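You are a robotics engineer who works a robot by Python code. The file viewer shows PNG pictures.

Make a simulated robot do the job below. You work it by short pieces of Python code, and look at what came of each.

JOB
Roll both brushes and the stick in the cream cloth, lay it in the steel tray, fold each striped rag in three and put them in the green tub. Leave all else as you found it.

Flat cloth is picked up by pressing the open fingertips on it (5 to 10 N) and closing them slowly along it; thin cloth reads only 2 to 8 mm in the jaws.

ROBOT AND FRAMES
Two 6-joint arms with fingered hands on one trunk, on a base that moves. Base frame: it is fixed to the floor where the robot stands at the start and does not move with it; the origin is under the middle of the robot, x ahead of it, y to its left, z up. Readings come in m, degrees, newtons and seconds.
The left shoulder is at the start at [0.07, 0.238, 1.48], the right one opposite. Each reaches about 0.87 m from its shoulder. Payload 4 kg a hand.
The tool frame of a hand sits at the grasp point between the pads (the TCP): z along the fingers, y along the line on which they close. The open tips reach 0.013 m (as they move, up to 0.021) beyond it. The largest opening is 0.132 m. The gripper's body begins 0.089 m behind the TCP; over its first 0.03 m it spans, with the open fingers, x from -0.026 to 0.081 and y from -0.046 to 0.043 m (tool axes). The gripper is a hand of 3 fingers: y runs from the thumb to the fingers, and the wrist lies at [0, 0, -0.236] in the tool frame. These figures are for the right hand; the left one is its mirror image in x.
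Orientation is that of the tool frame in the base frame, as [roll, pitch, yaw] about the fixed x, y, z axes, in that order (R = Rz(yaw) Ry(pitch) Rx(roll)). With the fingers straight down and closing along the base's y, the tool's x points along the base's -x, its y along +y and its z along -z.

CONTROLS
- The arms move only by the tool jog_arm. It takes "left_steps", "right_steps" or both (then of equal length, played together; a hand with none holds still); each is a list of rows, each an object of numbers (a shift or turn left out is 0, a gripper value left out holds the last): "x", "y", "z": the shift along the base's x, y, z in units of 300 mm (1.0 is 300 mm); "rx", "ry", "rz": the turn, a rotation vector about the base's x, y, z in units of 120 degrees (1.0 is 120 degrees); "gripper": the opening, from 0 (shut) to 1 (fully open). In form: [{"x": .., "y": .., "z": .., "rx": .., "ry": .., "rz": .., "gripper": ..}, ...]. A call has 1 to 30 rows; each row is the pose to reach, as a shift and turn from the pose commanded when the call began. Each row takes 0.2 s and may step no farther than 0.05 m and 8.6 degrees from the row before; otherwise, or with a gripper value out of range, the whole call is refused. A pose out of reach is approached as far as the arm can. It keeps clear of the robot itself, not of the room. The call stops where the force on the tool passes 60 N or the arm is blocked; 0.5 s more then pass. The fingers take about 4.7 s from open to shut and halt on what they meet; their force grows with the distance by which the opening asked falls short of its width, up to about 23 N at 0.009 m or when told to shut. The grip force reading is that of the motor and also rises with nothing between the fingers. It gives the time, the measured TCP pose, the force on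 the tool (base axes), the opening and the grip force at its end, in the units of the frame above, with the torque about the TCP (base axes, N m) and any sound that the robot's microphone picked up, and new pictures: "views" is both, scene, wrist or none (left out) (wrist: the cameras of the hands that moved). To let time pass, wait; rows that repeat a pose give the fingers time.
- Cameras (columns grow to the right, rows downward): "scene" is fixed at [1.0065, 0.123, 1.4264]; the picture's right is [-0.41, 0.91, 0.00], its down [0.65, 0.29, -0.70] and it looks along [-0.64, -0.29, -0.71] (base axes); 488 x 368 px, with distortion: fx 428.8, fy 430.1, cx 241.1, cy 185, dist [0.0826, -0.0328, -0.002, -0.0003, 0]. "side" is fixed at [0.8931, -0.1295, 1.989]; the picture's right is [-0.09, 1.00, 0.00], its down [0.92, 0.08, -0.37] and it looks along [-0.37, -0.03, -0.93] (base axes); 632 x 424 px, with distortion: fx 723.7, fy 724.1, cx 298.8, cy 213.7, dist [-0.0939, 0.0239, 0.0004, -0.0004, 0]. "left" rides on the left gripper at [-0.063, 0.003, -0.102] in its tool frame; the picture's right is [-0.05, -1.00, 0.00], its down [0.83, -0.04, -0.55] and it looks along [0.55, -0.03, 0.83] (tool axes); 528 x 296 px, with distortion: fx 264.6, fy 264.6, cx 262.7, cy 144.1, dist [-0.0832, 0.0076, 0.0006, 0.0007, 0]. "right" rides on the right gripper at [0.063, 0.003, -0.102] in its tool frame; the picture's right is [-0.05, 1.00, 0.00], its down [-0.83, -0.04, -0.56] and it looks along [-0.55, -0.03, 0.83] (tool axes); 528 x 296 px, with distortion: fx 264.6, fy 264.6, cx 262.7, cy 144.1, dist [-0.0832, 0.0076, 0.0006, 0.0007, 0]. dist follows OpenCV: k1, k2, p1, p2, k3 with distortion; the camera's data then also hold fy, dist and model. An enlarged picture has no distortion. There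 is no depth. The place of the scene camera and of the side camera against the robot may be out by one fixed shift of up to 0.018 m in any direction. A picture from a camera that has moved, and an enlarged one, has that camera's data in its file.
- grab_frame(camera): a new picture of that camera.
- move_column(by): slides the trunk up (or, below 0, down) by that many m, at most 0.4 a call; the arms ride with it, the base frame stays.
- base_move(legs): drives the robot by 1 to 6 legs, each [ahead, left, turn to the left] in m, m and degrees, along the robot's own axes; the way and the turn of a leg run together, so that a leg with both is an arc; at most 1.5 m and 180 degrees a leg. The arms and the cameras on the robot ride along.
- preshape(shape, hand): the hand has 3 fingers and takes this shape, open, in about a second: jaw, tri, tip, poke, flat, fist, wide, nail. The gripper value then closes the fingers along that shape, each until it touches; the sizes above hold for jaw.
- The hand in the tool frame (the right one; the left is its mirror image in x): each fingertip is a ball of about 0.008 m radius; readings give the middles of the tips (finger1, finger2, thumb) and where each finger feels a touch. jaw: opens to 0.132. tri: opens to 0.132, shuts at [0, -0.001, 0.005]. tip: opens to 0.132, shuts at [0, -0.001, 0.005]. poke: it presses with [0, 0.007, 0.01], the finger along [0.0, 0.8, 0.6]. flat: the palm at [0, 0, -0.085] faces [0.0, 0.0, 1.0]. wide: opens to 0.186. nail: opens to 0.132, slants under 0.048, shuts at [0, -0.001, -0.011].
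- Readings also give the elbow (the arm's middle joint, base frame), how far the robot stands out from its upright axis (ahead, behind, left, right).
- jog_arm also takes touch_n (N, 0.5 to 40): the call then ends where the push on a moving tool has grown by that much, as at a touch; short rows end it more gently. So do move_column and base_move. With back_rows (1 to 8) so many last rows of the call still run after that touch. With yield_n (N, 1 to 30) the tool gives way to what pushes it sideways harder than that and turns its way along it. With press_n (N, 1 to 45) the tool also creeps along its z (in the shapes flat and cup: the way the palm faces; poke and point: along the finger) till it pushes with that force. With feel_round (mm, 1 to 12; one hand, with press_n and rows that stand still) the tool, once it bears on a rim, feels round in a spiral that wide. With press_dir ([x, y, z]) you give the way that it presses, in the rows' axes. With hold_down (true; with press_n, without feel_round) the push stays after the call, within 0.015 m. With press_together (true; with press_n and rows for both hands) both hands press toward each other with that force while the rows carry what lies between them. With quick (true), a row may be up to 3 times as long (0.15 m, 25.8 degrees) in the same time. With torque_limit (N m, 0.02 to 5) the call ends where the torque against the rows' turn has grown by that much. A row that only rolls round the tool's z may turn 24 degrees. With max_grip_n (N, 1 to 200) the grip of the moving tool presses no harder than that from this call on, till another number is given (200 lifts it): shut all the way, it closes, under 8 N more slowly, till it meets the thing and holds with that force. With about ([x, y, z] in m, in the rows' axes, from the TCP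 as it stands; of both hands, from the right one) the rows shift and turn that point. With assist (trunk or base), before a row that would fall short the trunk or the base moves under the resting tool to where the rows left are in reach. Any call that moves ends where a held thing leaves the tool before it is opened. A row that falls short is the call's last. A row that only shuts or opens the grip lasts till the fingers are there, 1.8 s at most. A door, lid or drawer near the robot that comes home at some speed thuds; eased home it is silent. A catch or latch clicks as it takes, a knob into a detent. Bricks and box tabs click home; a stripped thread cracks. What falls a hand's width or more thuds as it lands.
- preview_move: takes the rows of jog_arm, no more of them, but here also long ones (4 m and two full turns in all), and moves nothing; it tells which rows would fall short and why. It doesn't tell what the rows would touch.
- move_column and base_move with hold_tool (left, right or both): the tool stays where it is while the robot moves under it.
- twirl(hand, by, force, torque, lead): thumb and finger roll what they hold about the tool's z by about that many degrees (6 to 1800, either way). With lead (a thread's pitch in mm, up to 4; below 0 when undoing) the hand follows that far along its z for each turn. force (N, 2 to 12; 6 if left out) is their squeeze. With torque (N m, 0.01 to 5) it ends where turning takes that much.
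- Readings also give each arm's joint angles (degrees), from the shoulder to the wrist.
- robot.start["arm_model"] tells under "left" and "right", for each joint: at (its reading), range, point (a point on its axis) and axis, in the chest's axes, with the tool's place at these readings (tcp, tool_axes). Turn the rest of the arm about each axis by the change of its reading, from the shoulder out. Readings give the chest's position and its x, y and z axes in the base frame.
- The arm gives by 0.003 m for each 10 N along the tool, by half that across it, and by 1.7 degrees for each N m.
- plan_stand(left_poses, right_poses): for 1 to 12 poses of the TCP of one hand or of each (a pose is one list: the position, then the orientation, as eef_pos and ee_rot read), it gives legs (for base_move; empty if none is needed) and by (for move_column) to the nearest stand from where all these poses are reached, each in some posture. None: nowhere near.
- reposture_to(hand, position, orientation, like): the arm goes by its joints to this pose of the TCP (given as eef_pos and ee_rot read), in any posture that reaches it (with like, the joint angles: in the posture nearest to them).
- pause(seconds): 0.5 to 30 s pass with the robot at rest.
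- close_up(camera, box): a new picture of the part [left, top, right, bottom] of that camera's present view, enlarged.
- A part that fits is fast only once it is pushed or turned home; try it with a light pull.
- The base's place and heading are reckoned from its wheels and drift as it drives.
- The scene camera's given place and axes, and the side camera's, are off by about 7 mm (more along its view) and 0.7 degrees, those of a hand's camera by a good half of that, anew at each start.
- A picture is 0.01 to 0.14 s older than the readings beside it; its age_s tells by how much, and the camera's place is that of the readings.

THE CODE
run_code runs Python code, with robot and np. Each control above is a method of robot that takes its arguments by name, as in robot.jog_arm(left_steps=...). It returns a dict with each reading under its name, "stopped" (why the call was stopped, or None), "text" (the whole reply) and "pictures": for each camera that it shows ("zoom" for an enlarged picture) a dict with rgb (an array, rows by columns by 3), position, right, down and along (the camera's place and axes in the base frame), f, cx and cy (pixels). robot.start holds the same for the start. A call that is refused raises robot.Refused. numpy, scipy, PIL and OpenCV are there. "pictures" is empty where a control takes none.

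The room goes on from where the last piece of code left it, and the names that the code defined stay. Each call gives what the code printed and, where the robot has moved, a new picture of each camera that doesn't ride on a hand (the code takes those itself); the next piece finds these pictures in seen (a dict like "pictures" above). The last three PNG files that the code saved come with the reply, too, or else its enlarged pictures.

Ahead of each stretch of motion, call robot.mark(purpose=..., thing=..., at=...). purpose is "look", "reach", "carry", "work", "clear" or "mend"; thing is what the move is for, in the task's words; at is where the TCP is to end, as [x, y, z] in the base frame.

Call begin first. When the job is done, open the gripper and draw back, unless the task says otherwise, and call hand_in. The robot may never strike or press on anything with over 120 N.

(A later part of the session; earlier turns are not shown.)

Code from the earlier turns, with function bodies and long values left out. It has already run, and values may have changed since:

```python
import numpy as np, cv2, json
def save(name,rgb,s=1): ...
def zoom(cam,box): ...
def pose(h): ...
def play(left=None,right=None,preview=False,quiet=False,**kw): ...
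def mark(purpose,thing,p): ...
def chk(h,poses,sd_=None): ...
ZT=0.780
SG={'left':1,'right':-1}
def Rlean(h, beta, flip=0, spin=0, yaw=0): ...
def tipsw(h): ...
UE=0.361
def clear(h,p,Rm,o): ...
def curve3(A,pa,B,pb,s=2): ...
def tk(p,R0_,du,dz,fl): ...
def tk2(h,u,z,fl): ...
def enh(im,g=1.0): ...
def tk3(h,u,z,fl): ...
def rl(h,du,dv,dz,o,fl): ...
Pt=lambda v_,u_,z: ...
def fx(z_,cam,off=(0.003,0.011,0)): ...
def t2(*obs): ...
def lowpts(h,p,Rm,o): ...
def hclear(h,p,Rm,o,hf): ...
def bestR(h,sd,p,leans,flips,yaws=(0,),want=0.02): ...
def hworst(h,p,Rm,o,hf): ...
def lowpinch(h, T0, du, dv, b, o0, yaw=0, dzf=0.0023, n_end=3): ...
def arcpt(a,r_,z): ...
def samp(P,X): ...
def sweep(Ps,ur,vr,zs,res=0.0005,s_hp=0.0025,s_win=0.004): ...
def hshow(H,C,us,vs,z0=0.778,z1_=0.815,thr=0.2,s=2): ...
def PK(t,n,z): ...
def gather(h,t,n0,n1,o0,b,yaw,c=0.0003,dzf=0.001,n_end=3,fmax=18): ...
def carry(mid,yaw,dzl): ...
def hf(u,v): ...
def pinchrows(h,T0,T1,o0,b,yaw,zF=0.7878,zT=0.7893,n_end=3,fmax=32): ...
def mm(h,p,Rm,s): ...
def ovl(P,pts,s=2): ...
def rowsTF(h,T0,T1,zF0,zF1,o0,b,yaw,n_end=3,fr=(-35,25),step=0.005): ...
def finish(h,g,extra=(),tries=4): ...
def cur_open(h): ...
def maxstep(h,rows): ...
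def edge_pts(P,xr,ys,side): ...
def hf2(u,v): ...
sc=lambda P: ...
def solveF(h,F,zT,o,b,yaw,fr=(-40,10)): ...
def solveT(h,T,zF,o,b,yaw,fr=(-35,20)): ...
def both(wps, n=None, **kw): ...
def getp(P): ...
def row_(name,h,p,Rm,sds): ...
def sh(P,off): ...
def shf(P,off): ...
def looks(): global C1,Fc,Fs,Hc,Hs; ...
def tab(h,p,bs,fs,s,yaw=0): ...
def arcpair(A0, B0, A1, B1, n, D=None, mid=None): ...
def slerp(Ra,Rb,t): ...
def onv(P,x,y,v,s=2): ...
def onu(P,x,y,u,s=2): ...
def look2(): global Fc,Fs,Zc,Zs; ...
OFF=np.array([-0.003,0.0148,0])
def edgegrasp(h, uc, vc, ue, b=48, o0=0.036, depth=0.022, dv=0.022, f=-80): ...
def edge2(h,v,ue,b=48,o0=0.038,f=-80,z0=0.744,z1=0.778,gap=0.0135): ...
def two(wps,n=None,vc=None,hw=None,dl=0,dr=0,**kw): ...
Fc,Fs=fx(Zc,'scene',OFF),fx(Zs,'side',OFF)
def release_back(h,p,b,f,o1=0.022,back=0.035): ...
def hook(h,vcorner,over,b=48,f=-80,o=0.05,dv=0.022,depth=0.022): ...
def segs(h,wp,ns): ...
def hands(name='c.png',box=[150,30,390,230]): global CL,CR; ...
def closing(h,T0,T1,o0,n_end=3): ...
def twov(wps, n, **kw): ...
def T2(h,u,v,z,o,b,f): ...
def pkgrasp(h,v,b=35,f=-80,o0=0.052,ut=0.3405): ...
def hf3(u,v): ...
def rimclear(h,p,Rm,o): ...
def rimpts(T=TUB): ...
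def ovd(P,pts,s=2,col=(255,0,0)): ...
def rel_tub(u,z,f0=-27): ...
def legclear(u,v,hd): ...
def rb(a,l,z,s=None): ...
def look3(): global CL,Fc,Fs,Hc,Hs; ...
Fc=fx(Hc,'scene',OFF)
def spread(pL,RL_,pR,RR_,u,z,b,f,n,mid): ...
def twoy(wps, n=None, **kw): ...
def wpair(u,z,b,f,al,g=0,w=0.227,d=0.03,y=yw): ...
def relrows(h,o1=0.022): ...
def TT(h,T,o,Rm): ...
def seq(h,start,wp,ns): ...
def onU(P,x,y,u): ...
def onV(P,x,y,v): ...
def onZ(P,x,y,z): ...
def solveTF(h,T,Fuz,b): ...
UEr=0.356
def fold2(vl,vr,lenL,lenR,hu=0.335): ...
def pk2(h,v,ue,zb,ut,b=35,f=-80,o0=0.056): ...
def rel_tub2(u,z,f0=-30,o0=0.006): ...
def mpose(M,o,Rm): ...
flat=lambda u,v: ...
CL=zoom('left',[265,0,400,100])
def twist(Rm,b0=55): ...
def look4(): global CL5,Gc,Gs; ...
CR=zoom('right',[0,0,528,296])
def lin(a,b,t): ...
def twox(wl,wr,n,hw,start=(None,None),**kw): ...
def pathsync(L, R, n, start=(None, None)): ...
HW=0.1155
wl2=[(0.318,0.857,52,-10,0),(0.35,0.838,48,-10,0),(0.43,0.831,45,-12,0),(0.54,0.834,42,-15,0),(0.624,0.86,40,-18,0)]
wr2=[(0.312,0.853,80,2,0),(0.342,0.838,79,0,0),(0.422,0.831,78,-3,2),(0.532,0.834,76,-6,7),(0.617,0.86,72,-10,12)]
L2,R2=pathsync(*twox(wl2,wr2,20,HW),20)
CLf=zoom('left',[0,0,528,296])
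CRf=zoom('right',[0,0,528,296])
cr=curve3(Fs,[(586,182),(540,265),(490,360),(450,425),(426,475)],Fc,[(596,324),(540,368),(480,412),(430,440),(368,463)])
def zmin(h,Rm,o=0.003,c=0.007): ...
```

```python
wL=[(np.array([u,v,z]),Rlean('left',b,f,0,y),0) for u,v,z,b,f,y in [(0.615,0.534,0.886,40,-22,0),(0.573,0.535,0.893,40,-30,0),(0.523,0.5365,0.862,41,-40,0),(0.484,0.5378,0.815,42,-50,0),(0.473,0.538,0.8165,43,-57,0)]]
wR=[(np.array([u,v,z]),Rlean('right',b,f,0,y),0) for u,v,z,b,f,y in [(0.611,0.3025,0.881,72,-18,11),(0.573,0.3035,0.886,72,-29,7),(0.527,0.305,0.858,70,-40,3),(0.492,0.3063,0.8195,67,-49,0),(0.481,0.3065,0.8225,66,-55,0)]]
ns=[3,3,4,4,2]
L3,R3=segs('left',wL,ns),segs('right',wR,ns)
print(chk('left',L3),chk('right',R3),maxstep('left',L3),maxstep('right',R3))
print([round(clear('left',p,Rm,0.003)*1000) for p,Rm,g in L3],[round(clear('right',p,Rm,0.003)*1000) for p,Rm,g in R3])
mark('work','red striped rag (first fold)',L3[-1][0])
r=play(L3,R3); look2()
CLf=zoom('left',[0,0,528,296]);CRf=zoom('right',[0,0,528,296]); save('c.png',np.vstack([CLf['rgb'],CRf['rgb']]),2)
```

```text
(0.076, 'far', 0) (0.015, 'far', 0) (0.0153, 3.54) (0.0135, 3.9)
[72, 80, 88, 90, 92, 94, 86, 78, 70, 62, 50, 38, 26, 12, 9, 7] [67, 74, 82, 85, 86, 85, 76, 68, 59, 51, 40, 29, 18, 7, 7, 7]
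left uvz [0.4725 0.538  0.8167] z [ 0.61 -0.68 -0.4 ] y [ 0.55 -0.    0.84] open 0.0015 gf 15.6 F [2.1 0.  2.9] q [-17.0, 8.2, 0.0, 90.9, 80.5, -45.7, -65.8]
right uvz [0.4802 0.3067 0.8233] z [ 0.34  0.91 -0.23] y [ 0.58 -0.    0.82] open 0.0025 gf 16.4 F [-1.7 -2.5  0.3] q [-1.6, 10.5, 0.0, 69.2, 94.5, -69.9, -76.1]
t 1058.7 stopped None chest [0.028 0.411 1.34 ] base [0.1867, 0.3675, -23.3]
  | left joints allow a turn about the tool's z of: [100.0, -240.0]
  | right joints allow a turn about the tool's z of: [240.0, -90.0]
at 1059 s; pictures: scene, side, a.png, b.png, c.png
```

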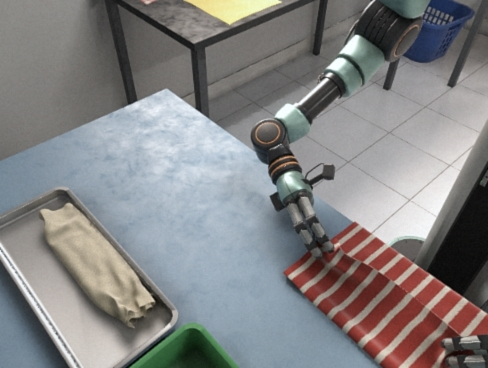

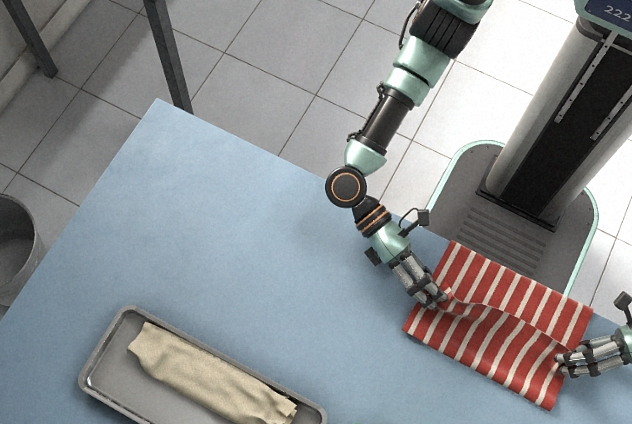

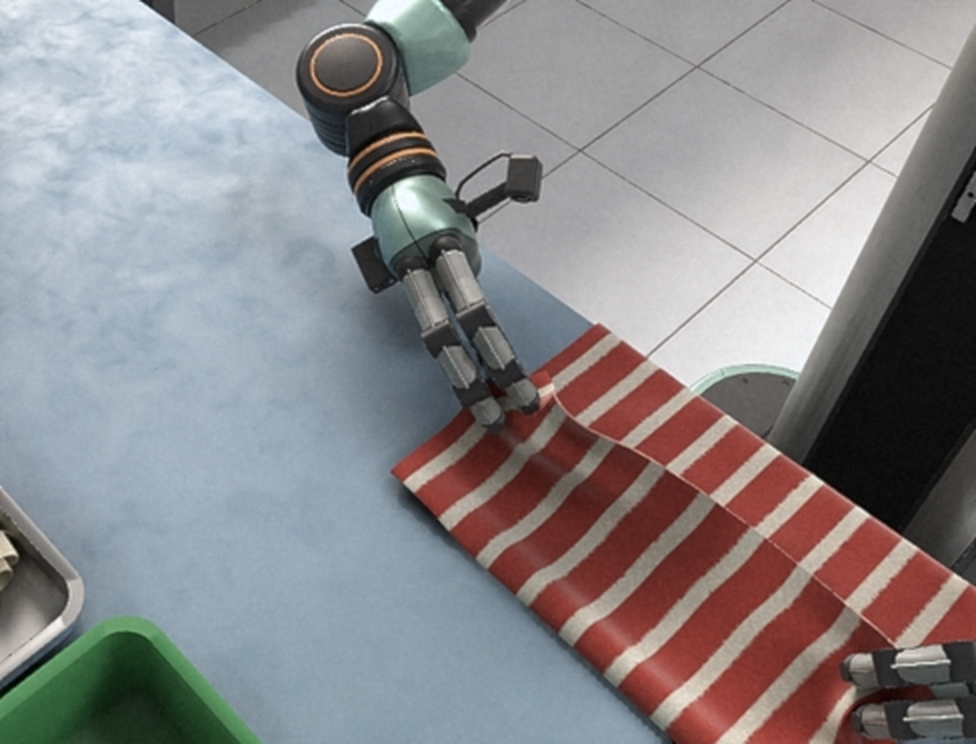

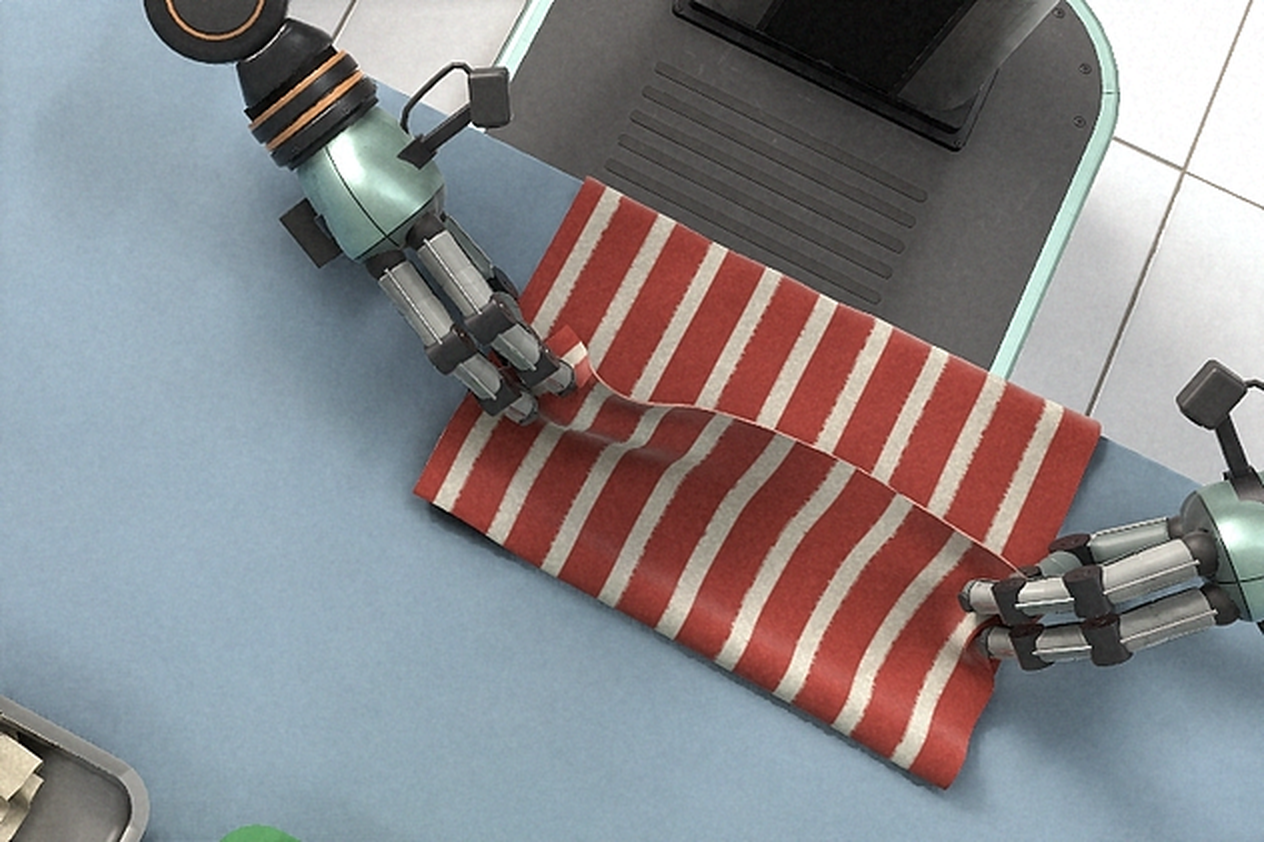

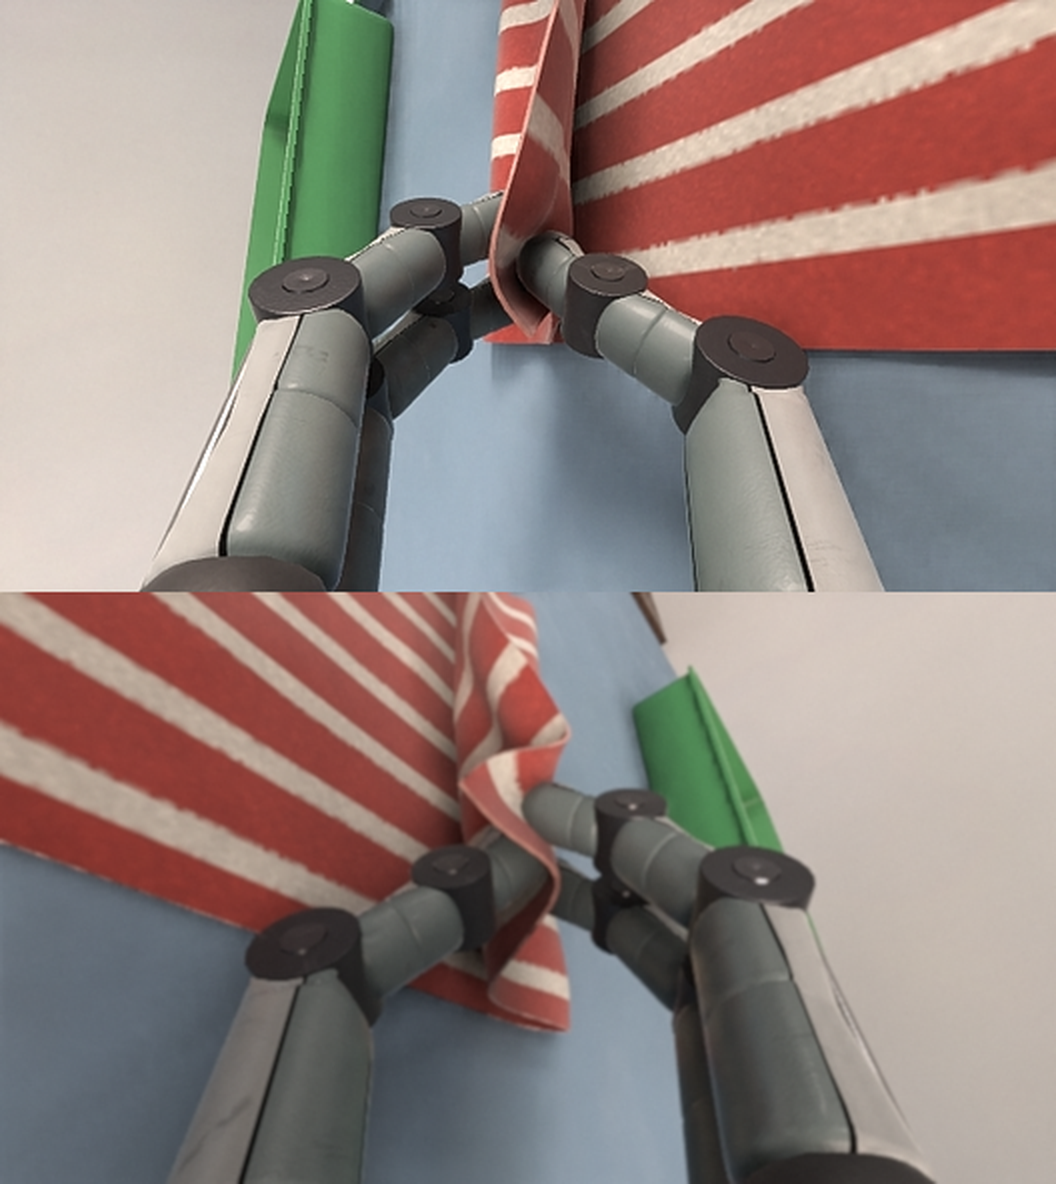

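```python
print('fold R',t2((Fs,414,491),(Fc,391,471)),'fold L',onZ(Fs,949,789,0.790),'mid',onZ(Fs,668,638,0.79))
print('edge',t2((Fs,565,325),(Fc,548,372)),t2((Fs,720,413),(Fc,660,465)),t2((Fs,842,462),(Fc,757,530)),t2((Fs,966,542),(Fc,858,610)))
print('near end',onZ(Fs,589,176,0.78),onZ(Fs,1101,423,0.78))
# overhang as seen from the hands
print(onZ(CLf,1050,353,0.783))
```

```text
fold R (array([0.5435, 0.2799, 0.7893]), array([0.0005, 0.0005])) fold L [0.5514 0.5531 0.79  ] mid [0.5495 0.4137 0.79  ]
edge (array([0.4462, 0.3086, 0.8258]), array([0.0009, 0.0009])) (array([0.4497, 0.3903, 0.8237]), array([0.0013, 0.0013])) (array([0.4444, 0.449 , 0.823 ]), array([0.0009, 0.0009])) (array([0.4581, 0.5094, 0.8394]), array([0.001, 0.001]))
near end [0.3533 0.2888 0.78  ] [0.3517 0.5584 0.78  ]
[0.3877 0.5578 0.783 ]
at 1059 s; pictures: none, as the robot has not moved
```

```python
print(UE,UEr,ZT)
VCORN={'left':0.559,'right':0.2885}
plan={}
for h in('left','right'):
    rows,T0,Rm=relrows(h); s=SG[h]; vo=VCORN[h]+s*0.026
    b0,f0=(43,-57) if h=='left' else (66,-55)
    if h=='left':
        wp=[TT(h,T0+[-0.018,s*0.007,0.003],0.028,Rm),TT(h,T0+[-0.048,s*0.026,0.008],0.036,Rlean(h,44,-60))]
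    else:
        wp=[TT(h,T0+[-0.014,s*0.014,0.003],0.028,Rm),TT(h,T0+[-0.040,s*0.036,0.007],0.036,Rlean(h,63,-58))]
    wp+=[TT(h,[0.365,vo,0.822],0.046,Rlean(h,(b0+48)/2,-70)),TT(h,[0.322,vo,0.80],0.05,Rlean(h,48+(b0-48)*0.2,-77)),T2(h,0.312,vo,0.762,0.05,48,-80)]
    rows+=seq(h,rows[-1],wp,[2,2,3,2,2]); plan[h]=rows
    print(h,T0.round(4),chk(h,rows),maxstep(h,rows),[round(clear(h,np.array(p)+[0.005,0,0],Rm_,g*.132)*1000) for p,Rm_,g in rows])
```

```text
0.361 0.356 0.78
left [0.47   0.5353 0.8076] (0.093, 'ring', 10) (0.0251, 3.58) [10, 11, 13, 14, 15, 16, 18, 20, 21, 24, 30, 23, 29, 28, 33]
right [0.4764 0.3104 0.815 ] (0.072, 'far', 0) (0.0255, 4.47) [10, 11, 13, 14, 15, 16, 19, 21, 20, 20, 26, 23, 29, 28, 33]
at 1059 s; pictures: none, as the robot has not moved
```

```python
mark('clear','red striped rag (let go of the first fold)',plan['left'][7][0])
r=play(plan['left'][:8],plan['right'][:8],quiet=True)
mark('reach','red striped rag, overhanging end',plan['left'][-1][0])
r=play(plan['left'][8:],plan['right'][8:]); look2()
CLf=zoom('left',[0,0,528,296]);CRf=zoom('right',[0,0,528,296]); save('c.png',np.vstack([CLf['rgb'],CRf['rgb']]),2)
```

```text
left uvz [0.3157 0.5883 0.7948] z [ 0.66 -0.75 -0.12] y [0.18 0.   0.98] open 0.0484 gf 0.1 F [ 2.5 -0.1  3.4] q [-32.2, 16.0, 0.0, 77.2, 131.3, -60.1, -130.5]
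right uvz [0.3159 0.2596 0.7963] z [ 0.66  0.74 -0.12] y [0.17 0.   0.98] open 0.0496 gf 0.1 F [-2.  -1.9 -0.4] q [-33.3, 12.8, 0.0, 79.5, 128.4, -58.0, -130.5]
t 1063.9 stopped None chest [0.027 0.411 1.34 ] base [0.1867, 0.3675, -23.3]
  | left joints allow a turn about the tool's z of: [40.0, -300.0]
  | right joints allow a turn about the tool's z of: [300.0, -40.0]
at 1064 s; pictures: scene, side, a.png, b.png, c.png
```

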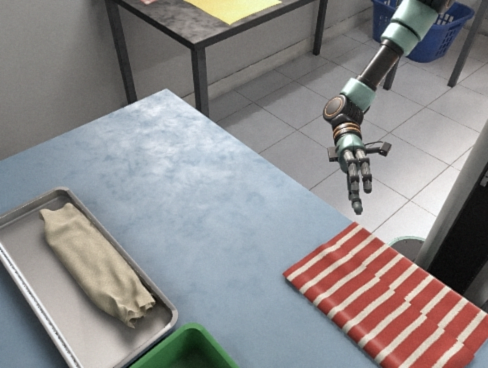

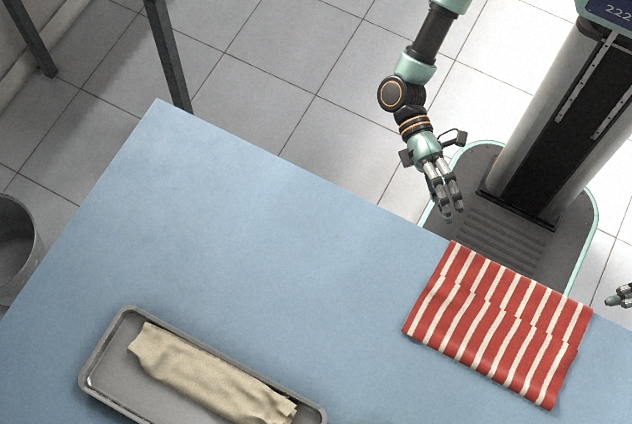

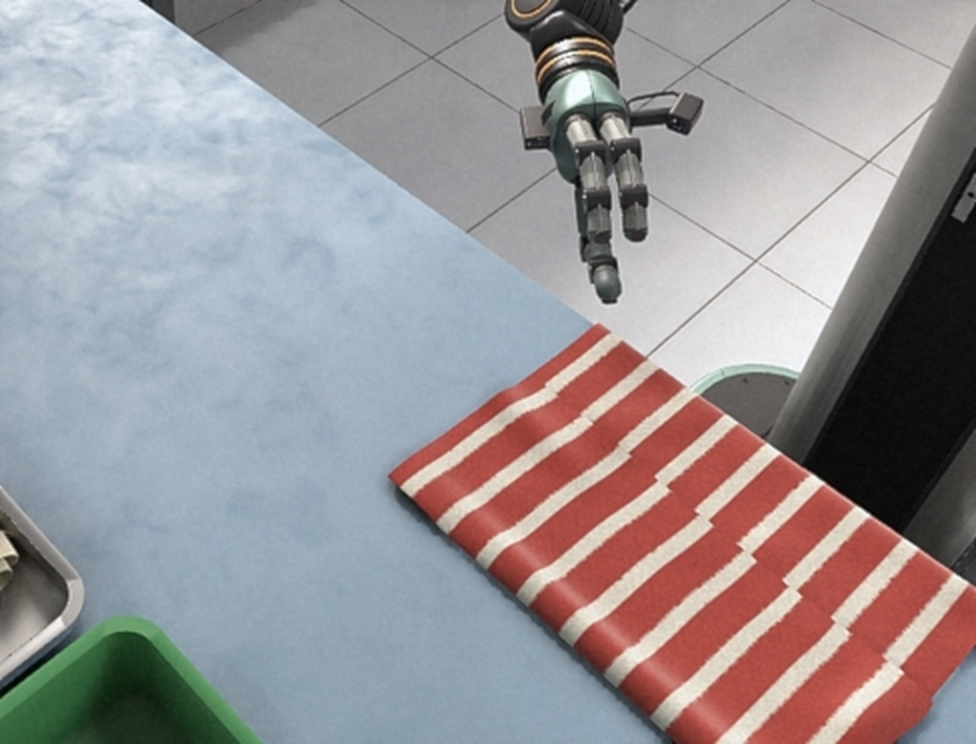

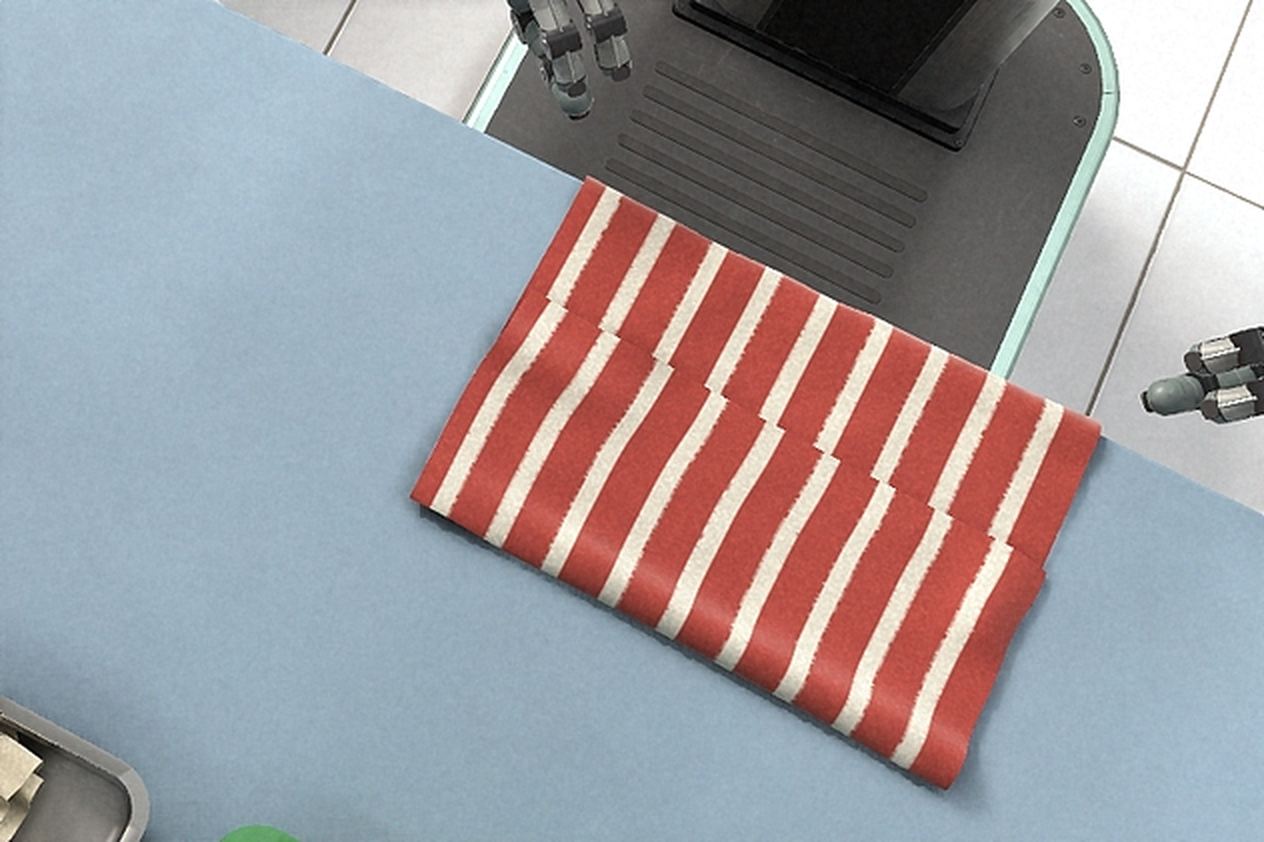

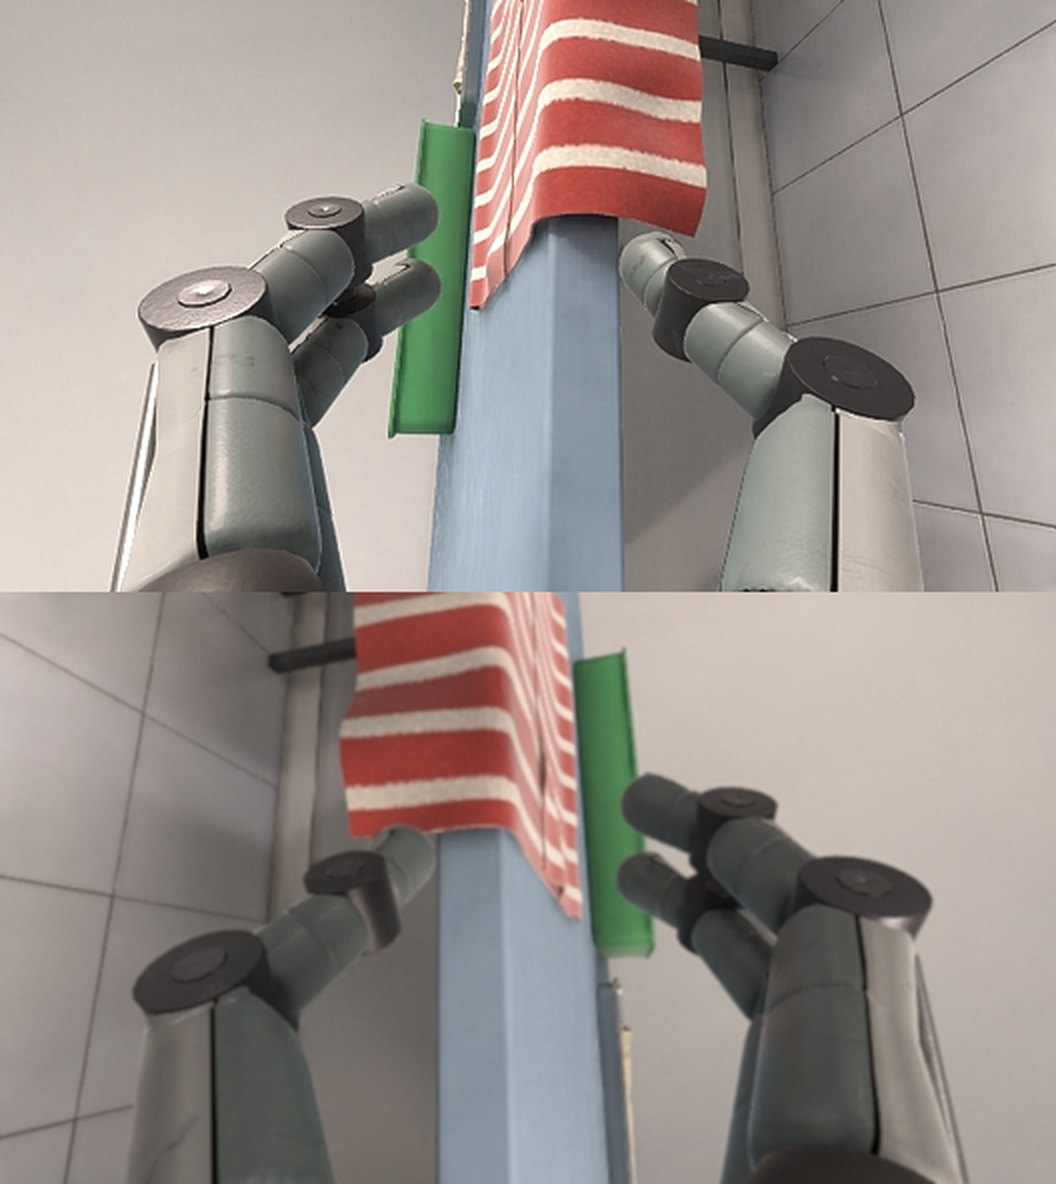

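```python
print('L hem',onV(CLf,696,236,0.5585),'bend',onV(CLf,538,219,0.5585),onV(CLf,600,215,0.5585))
print('R hem',onV(CRf,350,838-592,0.2885),'bend',onV(CRf,505,828-592,0.2885),onV(CRf,430,833-592,0.2885))
print('L table top edge',onZ(CLf,548,400,0.78),onZ(CLf,546,260,0.78),'under',onU(CLf,622,400,0.353),onU(CLf,619,230,0.353))
print('R table top edge',onZ(CRf,505,1000-592,0.78),onZ(CRf,502,860-592,0.78),'under',onU(CRf,439,1000-592,0.357))
print('flap edge',onZ(Fs,522,290,0.785),onZ(Fs,770,424,0.785),onZ(Fs,1047,570,0.785),'fold',onZ(Fs,411,497,0.789),onZ(Fs,949,789,0.79))
# hem along its length, on the plane u=0.349
for p in[(706,170),(702,110),(699,40)]: print('L',onU(CLf,*p,0.347))
for p in[(343,770),(340,735),(355,680),(352,610)]: print('R',onU(CRf,p[0],p[1]-592,0.35))
hands('c.png',[150,20,400,200])
```

```text
L hem [0.3478 0.5585 0.724 ] bend [0.3502 0.5585 0.7838] [0.3405 0.5585 0.7646]
R hem [0.3545 0.2885 0.7189] bend [0.362  0.2885 0.7786] [0.3585 0.2885 0.75  ]
L table top edge [0.3445 0.6201 0.78  ] [0.3521 0.5726 0.78  ] under [0.353  0.6188 0.752 ] [0.353  0.5577 0.7523]
R table top edge [0.3512 0.226  0.78  ] [0.3513 0.2727 0.78  ] under [0.357  0.2268 0.7552]
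flap edge [0.4258 0.2839 0.785 ] [0.4304 0.4171 0.785 ] [0.4336 0.5589 0.785 ] fold [0.5461 0.2801 0.789 ] [0.5514 0.5531 0.79  ]
L [0.347  0.531  0.7187]
L [0.347  0.5044 0.7187]
L [0.347  0.4706 0.718 ]
R [0.35   0.3153 0.7169]
R [0.35   0.3311 0.7145]
R [0.35   0.3557 0.7195]
R [0.35   0.3916 0.7158]
at 1064 s; pictures: c.png
```

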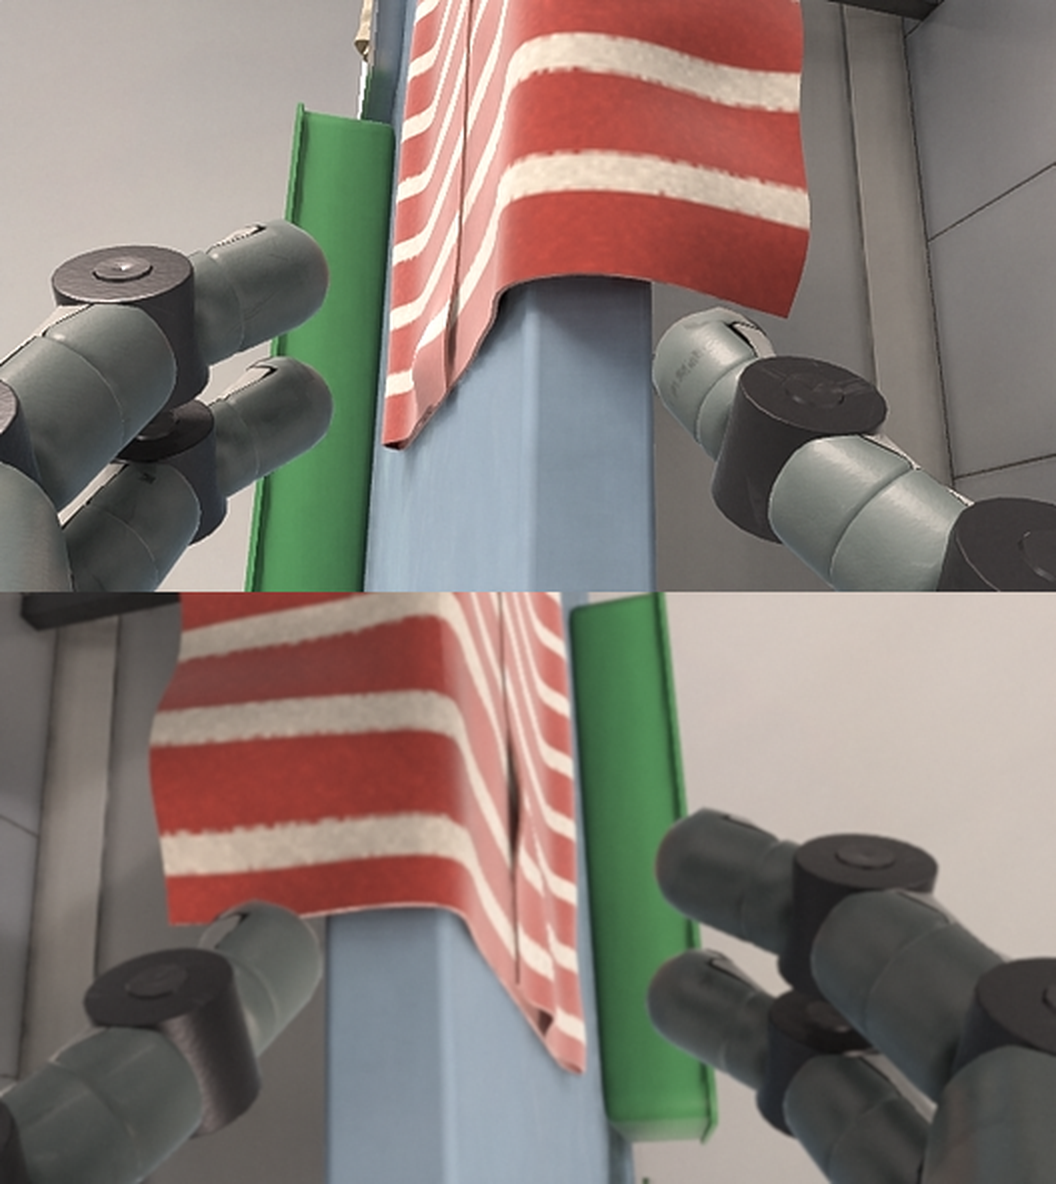

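```python
def hook3(h,vc,ue,over,depth=0.020,o=0.054,b=48,f=-80,dv=0.022):
    s=SG[h]; v=vc-s*dv; vo=vc+s*0.02; uf=ue-(over-depth)
    T=lambda u,v,z,o_:T2(h,u,v,z,o_,b,f)
    wp=[T(0.328,vo+s*0.004,0.736,o),T(ue+0.010,vo,0.7335,o),T(ue+0.012,v,0.7335,o),T(ue-0.010,v,0.7365,o),T(uf+0.011,v,0.747,o-0.008),T(uf+0.002,v,0.761,o-0.02)]
    B=[T(uf,v,0.761+0.016*min(1,(i+1)/5),max(0,o-0.02-0.0056*(i+1))) for i in range(9)]
    return wp,B
HK={}
for h,vc,ue,over in(('left',0.5585,0.353,0.058),('right',0.286,0.357,0.062)):
    wp,B=hook3(h,vc,ue,over); A=seq(h,pose(h)+(0.05/.132,),wp,[2,3,3,3,3,2]); HK[h]=(A,B)
    print(h,chk(h,A+B),maxstep(h,A),[round(clear(h,np.array(p)+[0.361-ue,0,0],Rm_,g*.132)*1000) for p,Rm_,g in A+B])
```

```text
left (0.064, 'far', 4) (0.014, 0.23) [22, 15, 8, 4, 5, 5, 5, 5, 4, 3, 5, 7, 11, 16, 21, 25, 25, 24, 22, 22, 21, 19, 19, 19, 19]
right (0.067, 'far', 4) (0.0145, 0.08) [26, 16, 10, 4, 5, 5, 5, 5, 4, 3, 5, 8, 14, 20, 23, 27, 27, 26, 25, 25, 24, 23, 22, 22, 22]
at 1064 s; pictures: none, as the robot has not moved
```

```python
mark('reach','red striped rag, near corners',HK['left'][1][-1][0])
r=play(HK['left'][0],HK['right'][0]); hands('c.png',[150,20,400,220]); look2()
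```

```text
left uvz [0.3185 0.5399 0.7868] z [ 0.66 -0.74 -0.12] y [ 0.17 -0.    0.99] open 0.0338 gf 0.1 F [ 2.5 -0.2  3.4] q [-31.6, 9.0, 0.0, 77.4, 125.0, -58.1, -131.3]
right uvz [0.3194 0.3055 0.7869] z [ 0.66  0.74 -0.12] y [0.17 0.   0.98] open 0.0325 gf 0.1 F [-2.  -1.7 -0.2] q [-31.8, 6.1, 0.0, 78.3, 122.1, -57.0, -131.0]
t 1067.6 stopped None chest [0.027 0.411 1.34 ] base [0.1867, 0.3675, -23.3]
  | left joints allow a turn about the tool's z of: [40.0, -300.0]
  | right joints allow a turn about the tool's z of: [300.0, -40.0]
at 1068 s; pictures: scene, side, c.png, a.png, b.png
```

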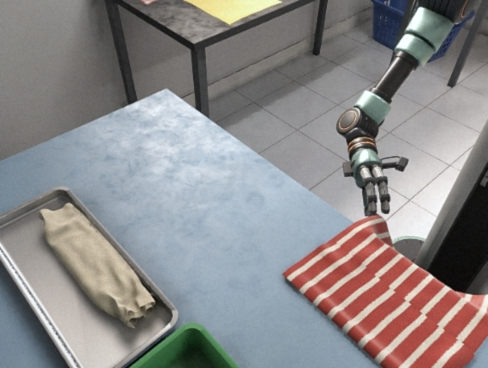

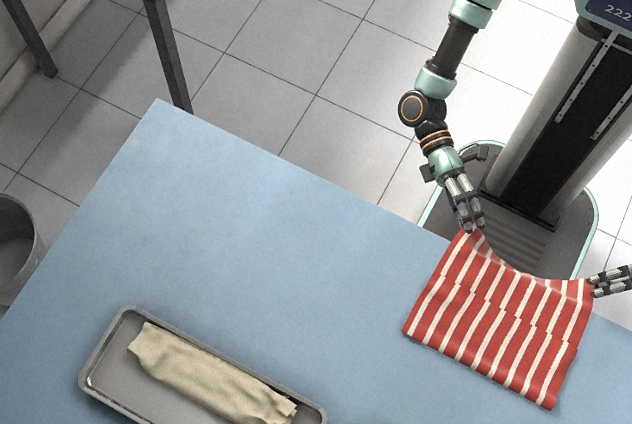

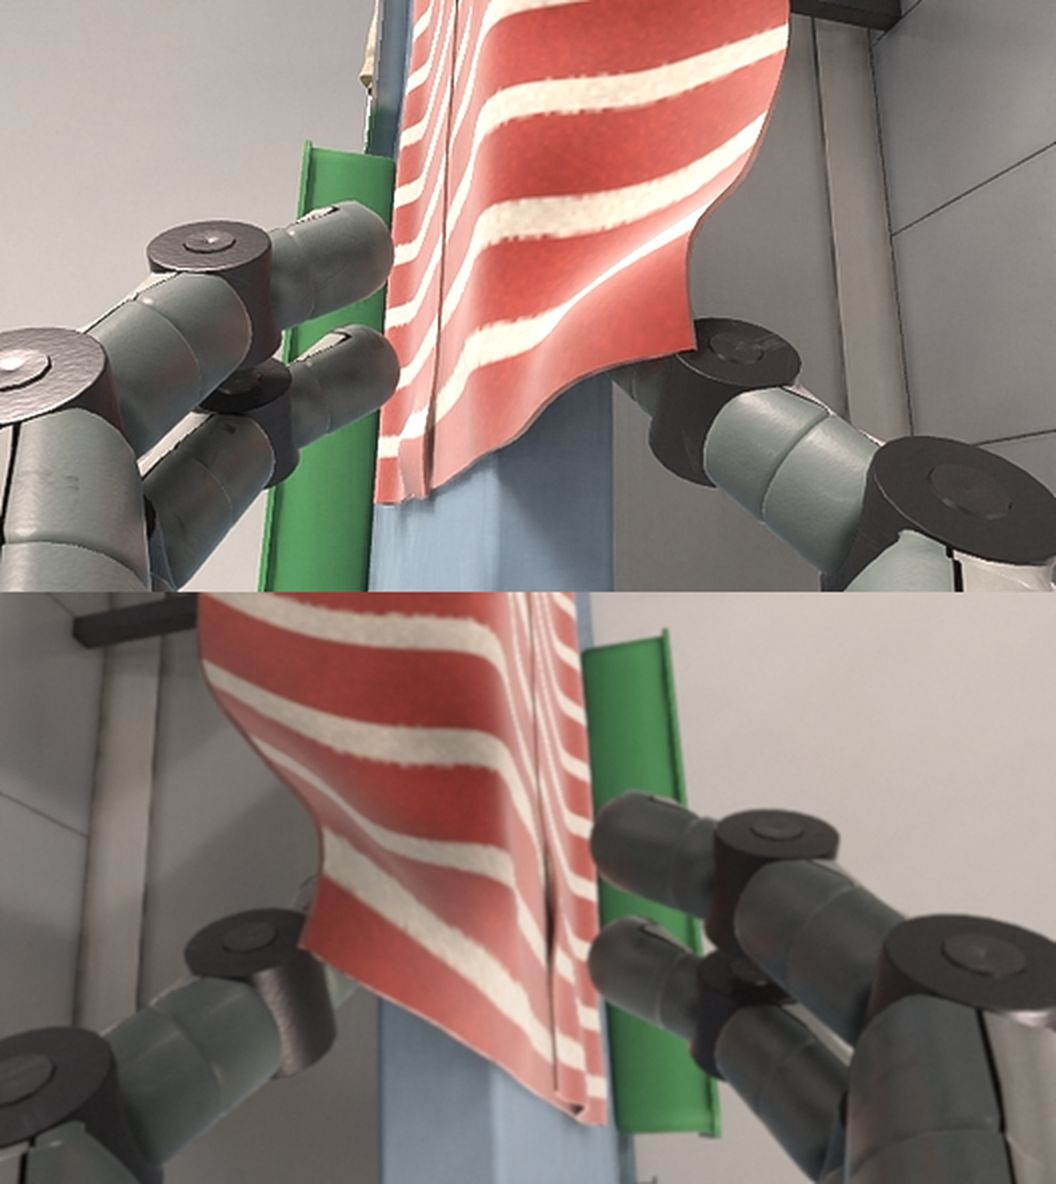

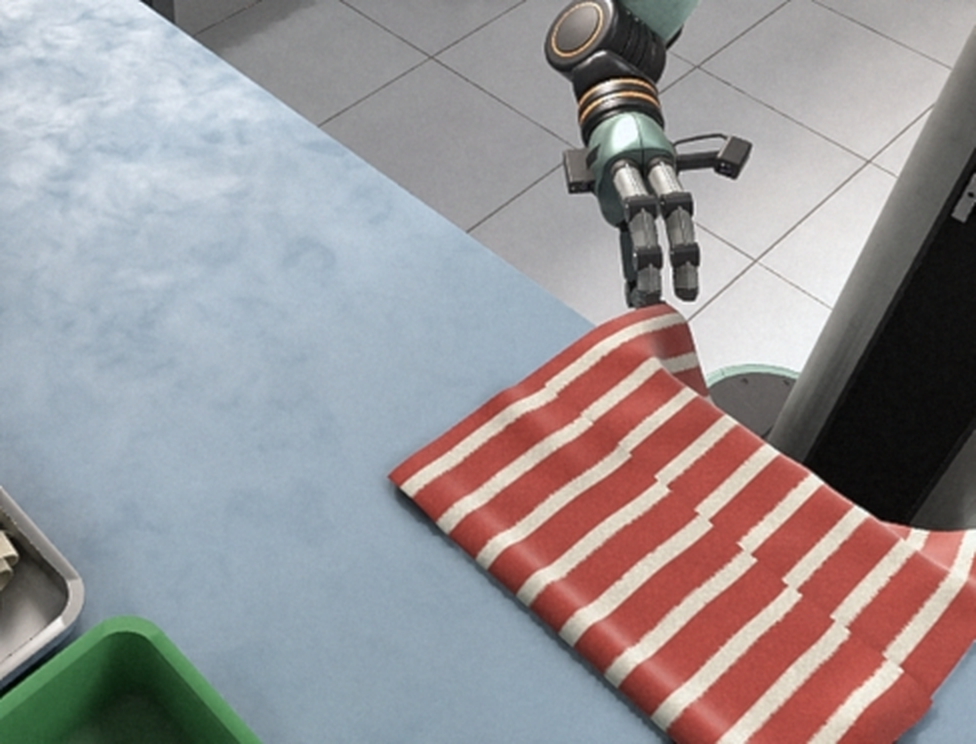

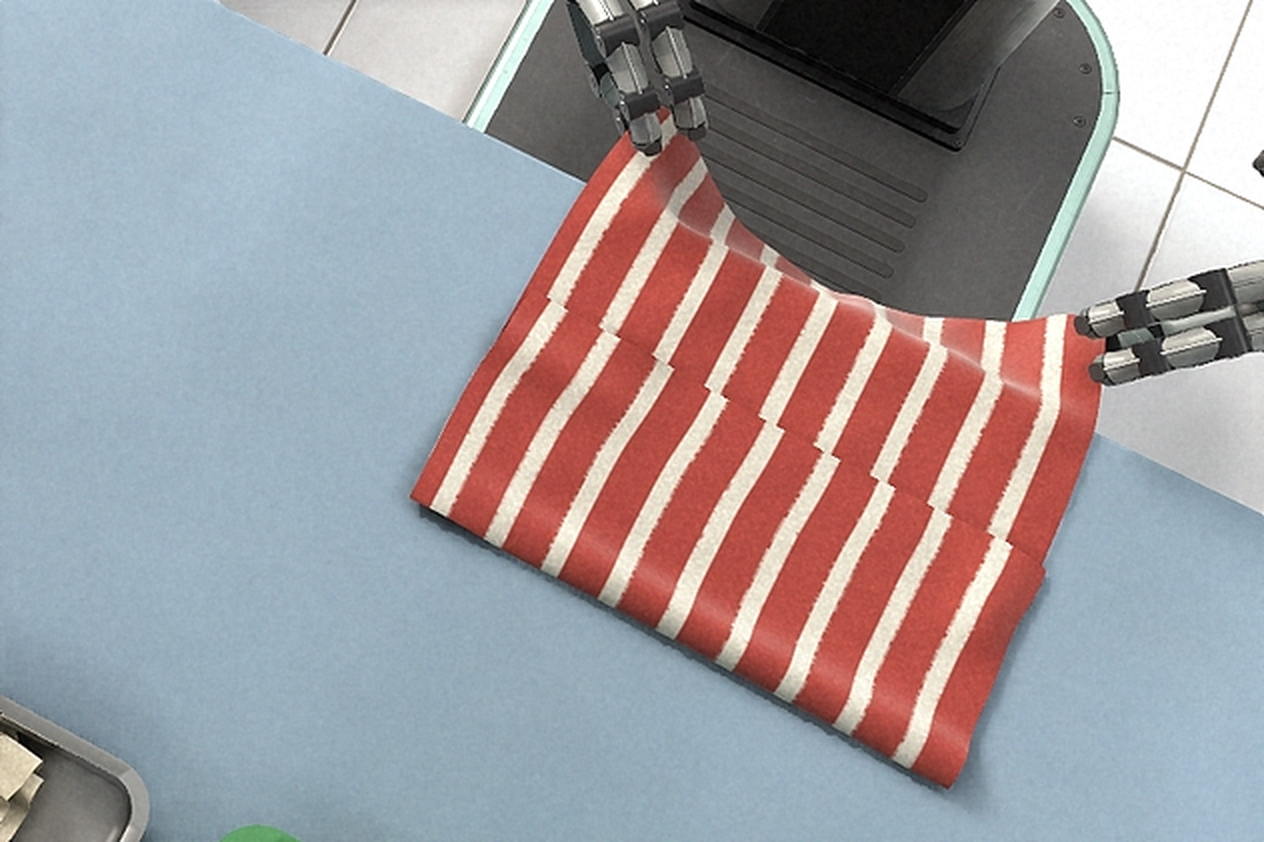

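```python
Z1=zoom('side',[570,265,630,310]); Z2=zoom('side',[445,205,505,250]); G1,G2=fx(Z1,'side',OFF),fx(Z2,'side',OFF)
def ctips(h):
    p,Rm=pose(h); T=tipsw(h)[2]; pc=T-Rm@np.array([0,-0.009,0.004])
    return [T,pc+Rm@np.array([0.012,0.008,0.005]),pc+Rm@np.array([-0.012,0.008,0.005])]
save('a.png',ovl(G1,ctips('left'))); save('b.png',ovl(G2,ctips('right')))
save('c.png',np.vstack([ovl(CL,ctips('left')),ovl(CR,ctips('right'))]))
print(np.round(ctips('left'),4),np.round(ctips('right'),4))
```

```text
[[0.3169 0.537  0.7631]
 [0.3292 0.5443 0.7782]
 [0.3117 0.5281 0.7813]] [[0.3183 0.3085 0.7632]
 [0.3132 0.3172 0.7814]
 [0.3307 0.3012 0.7783]]
at 1068 s; pictures: a.png, b.png, c.png
```

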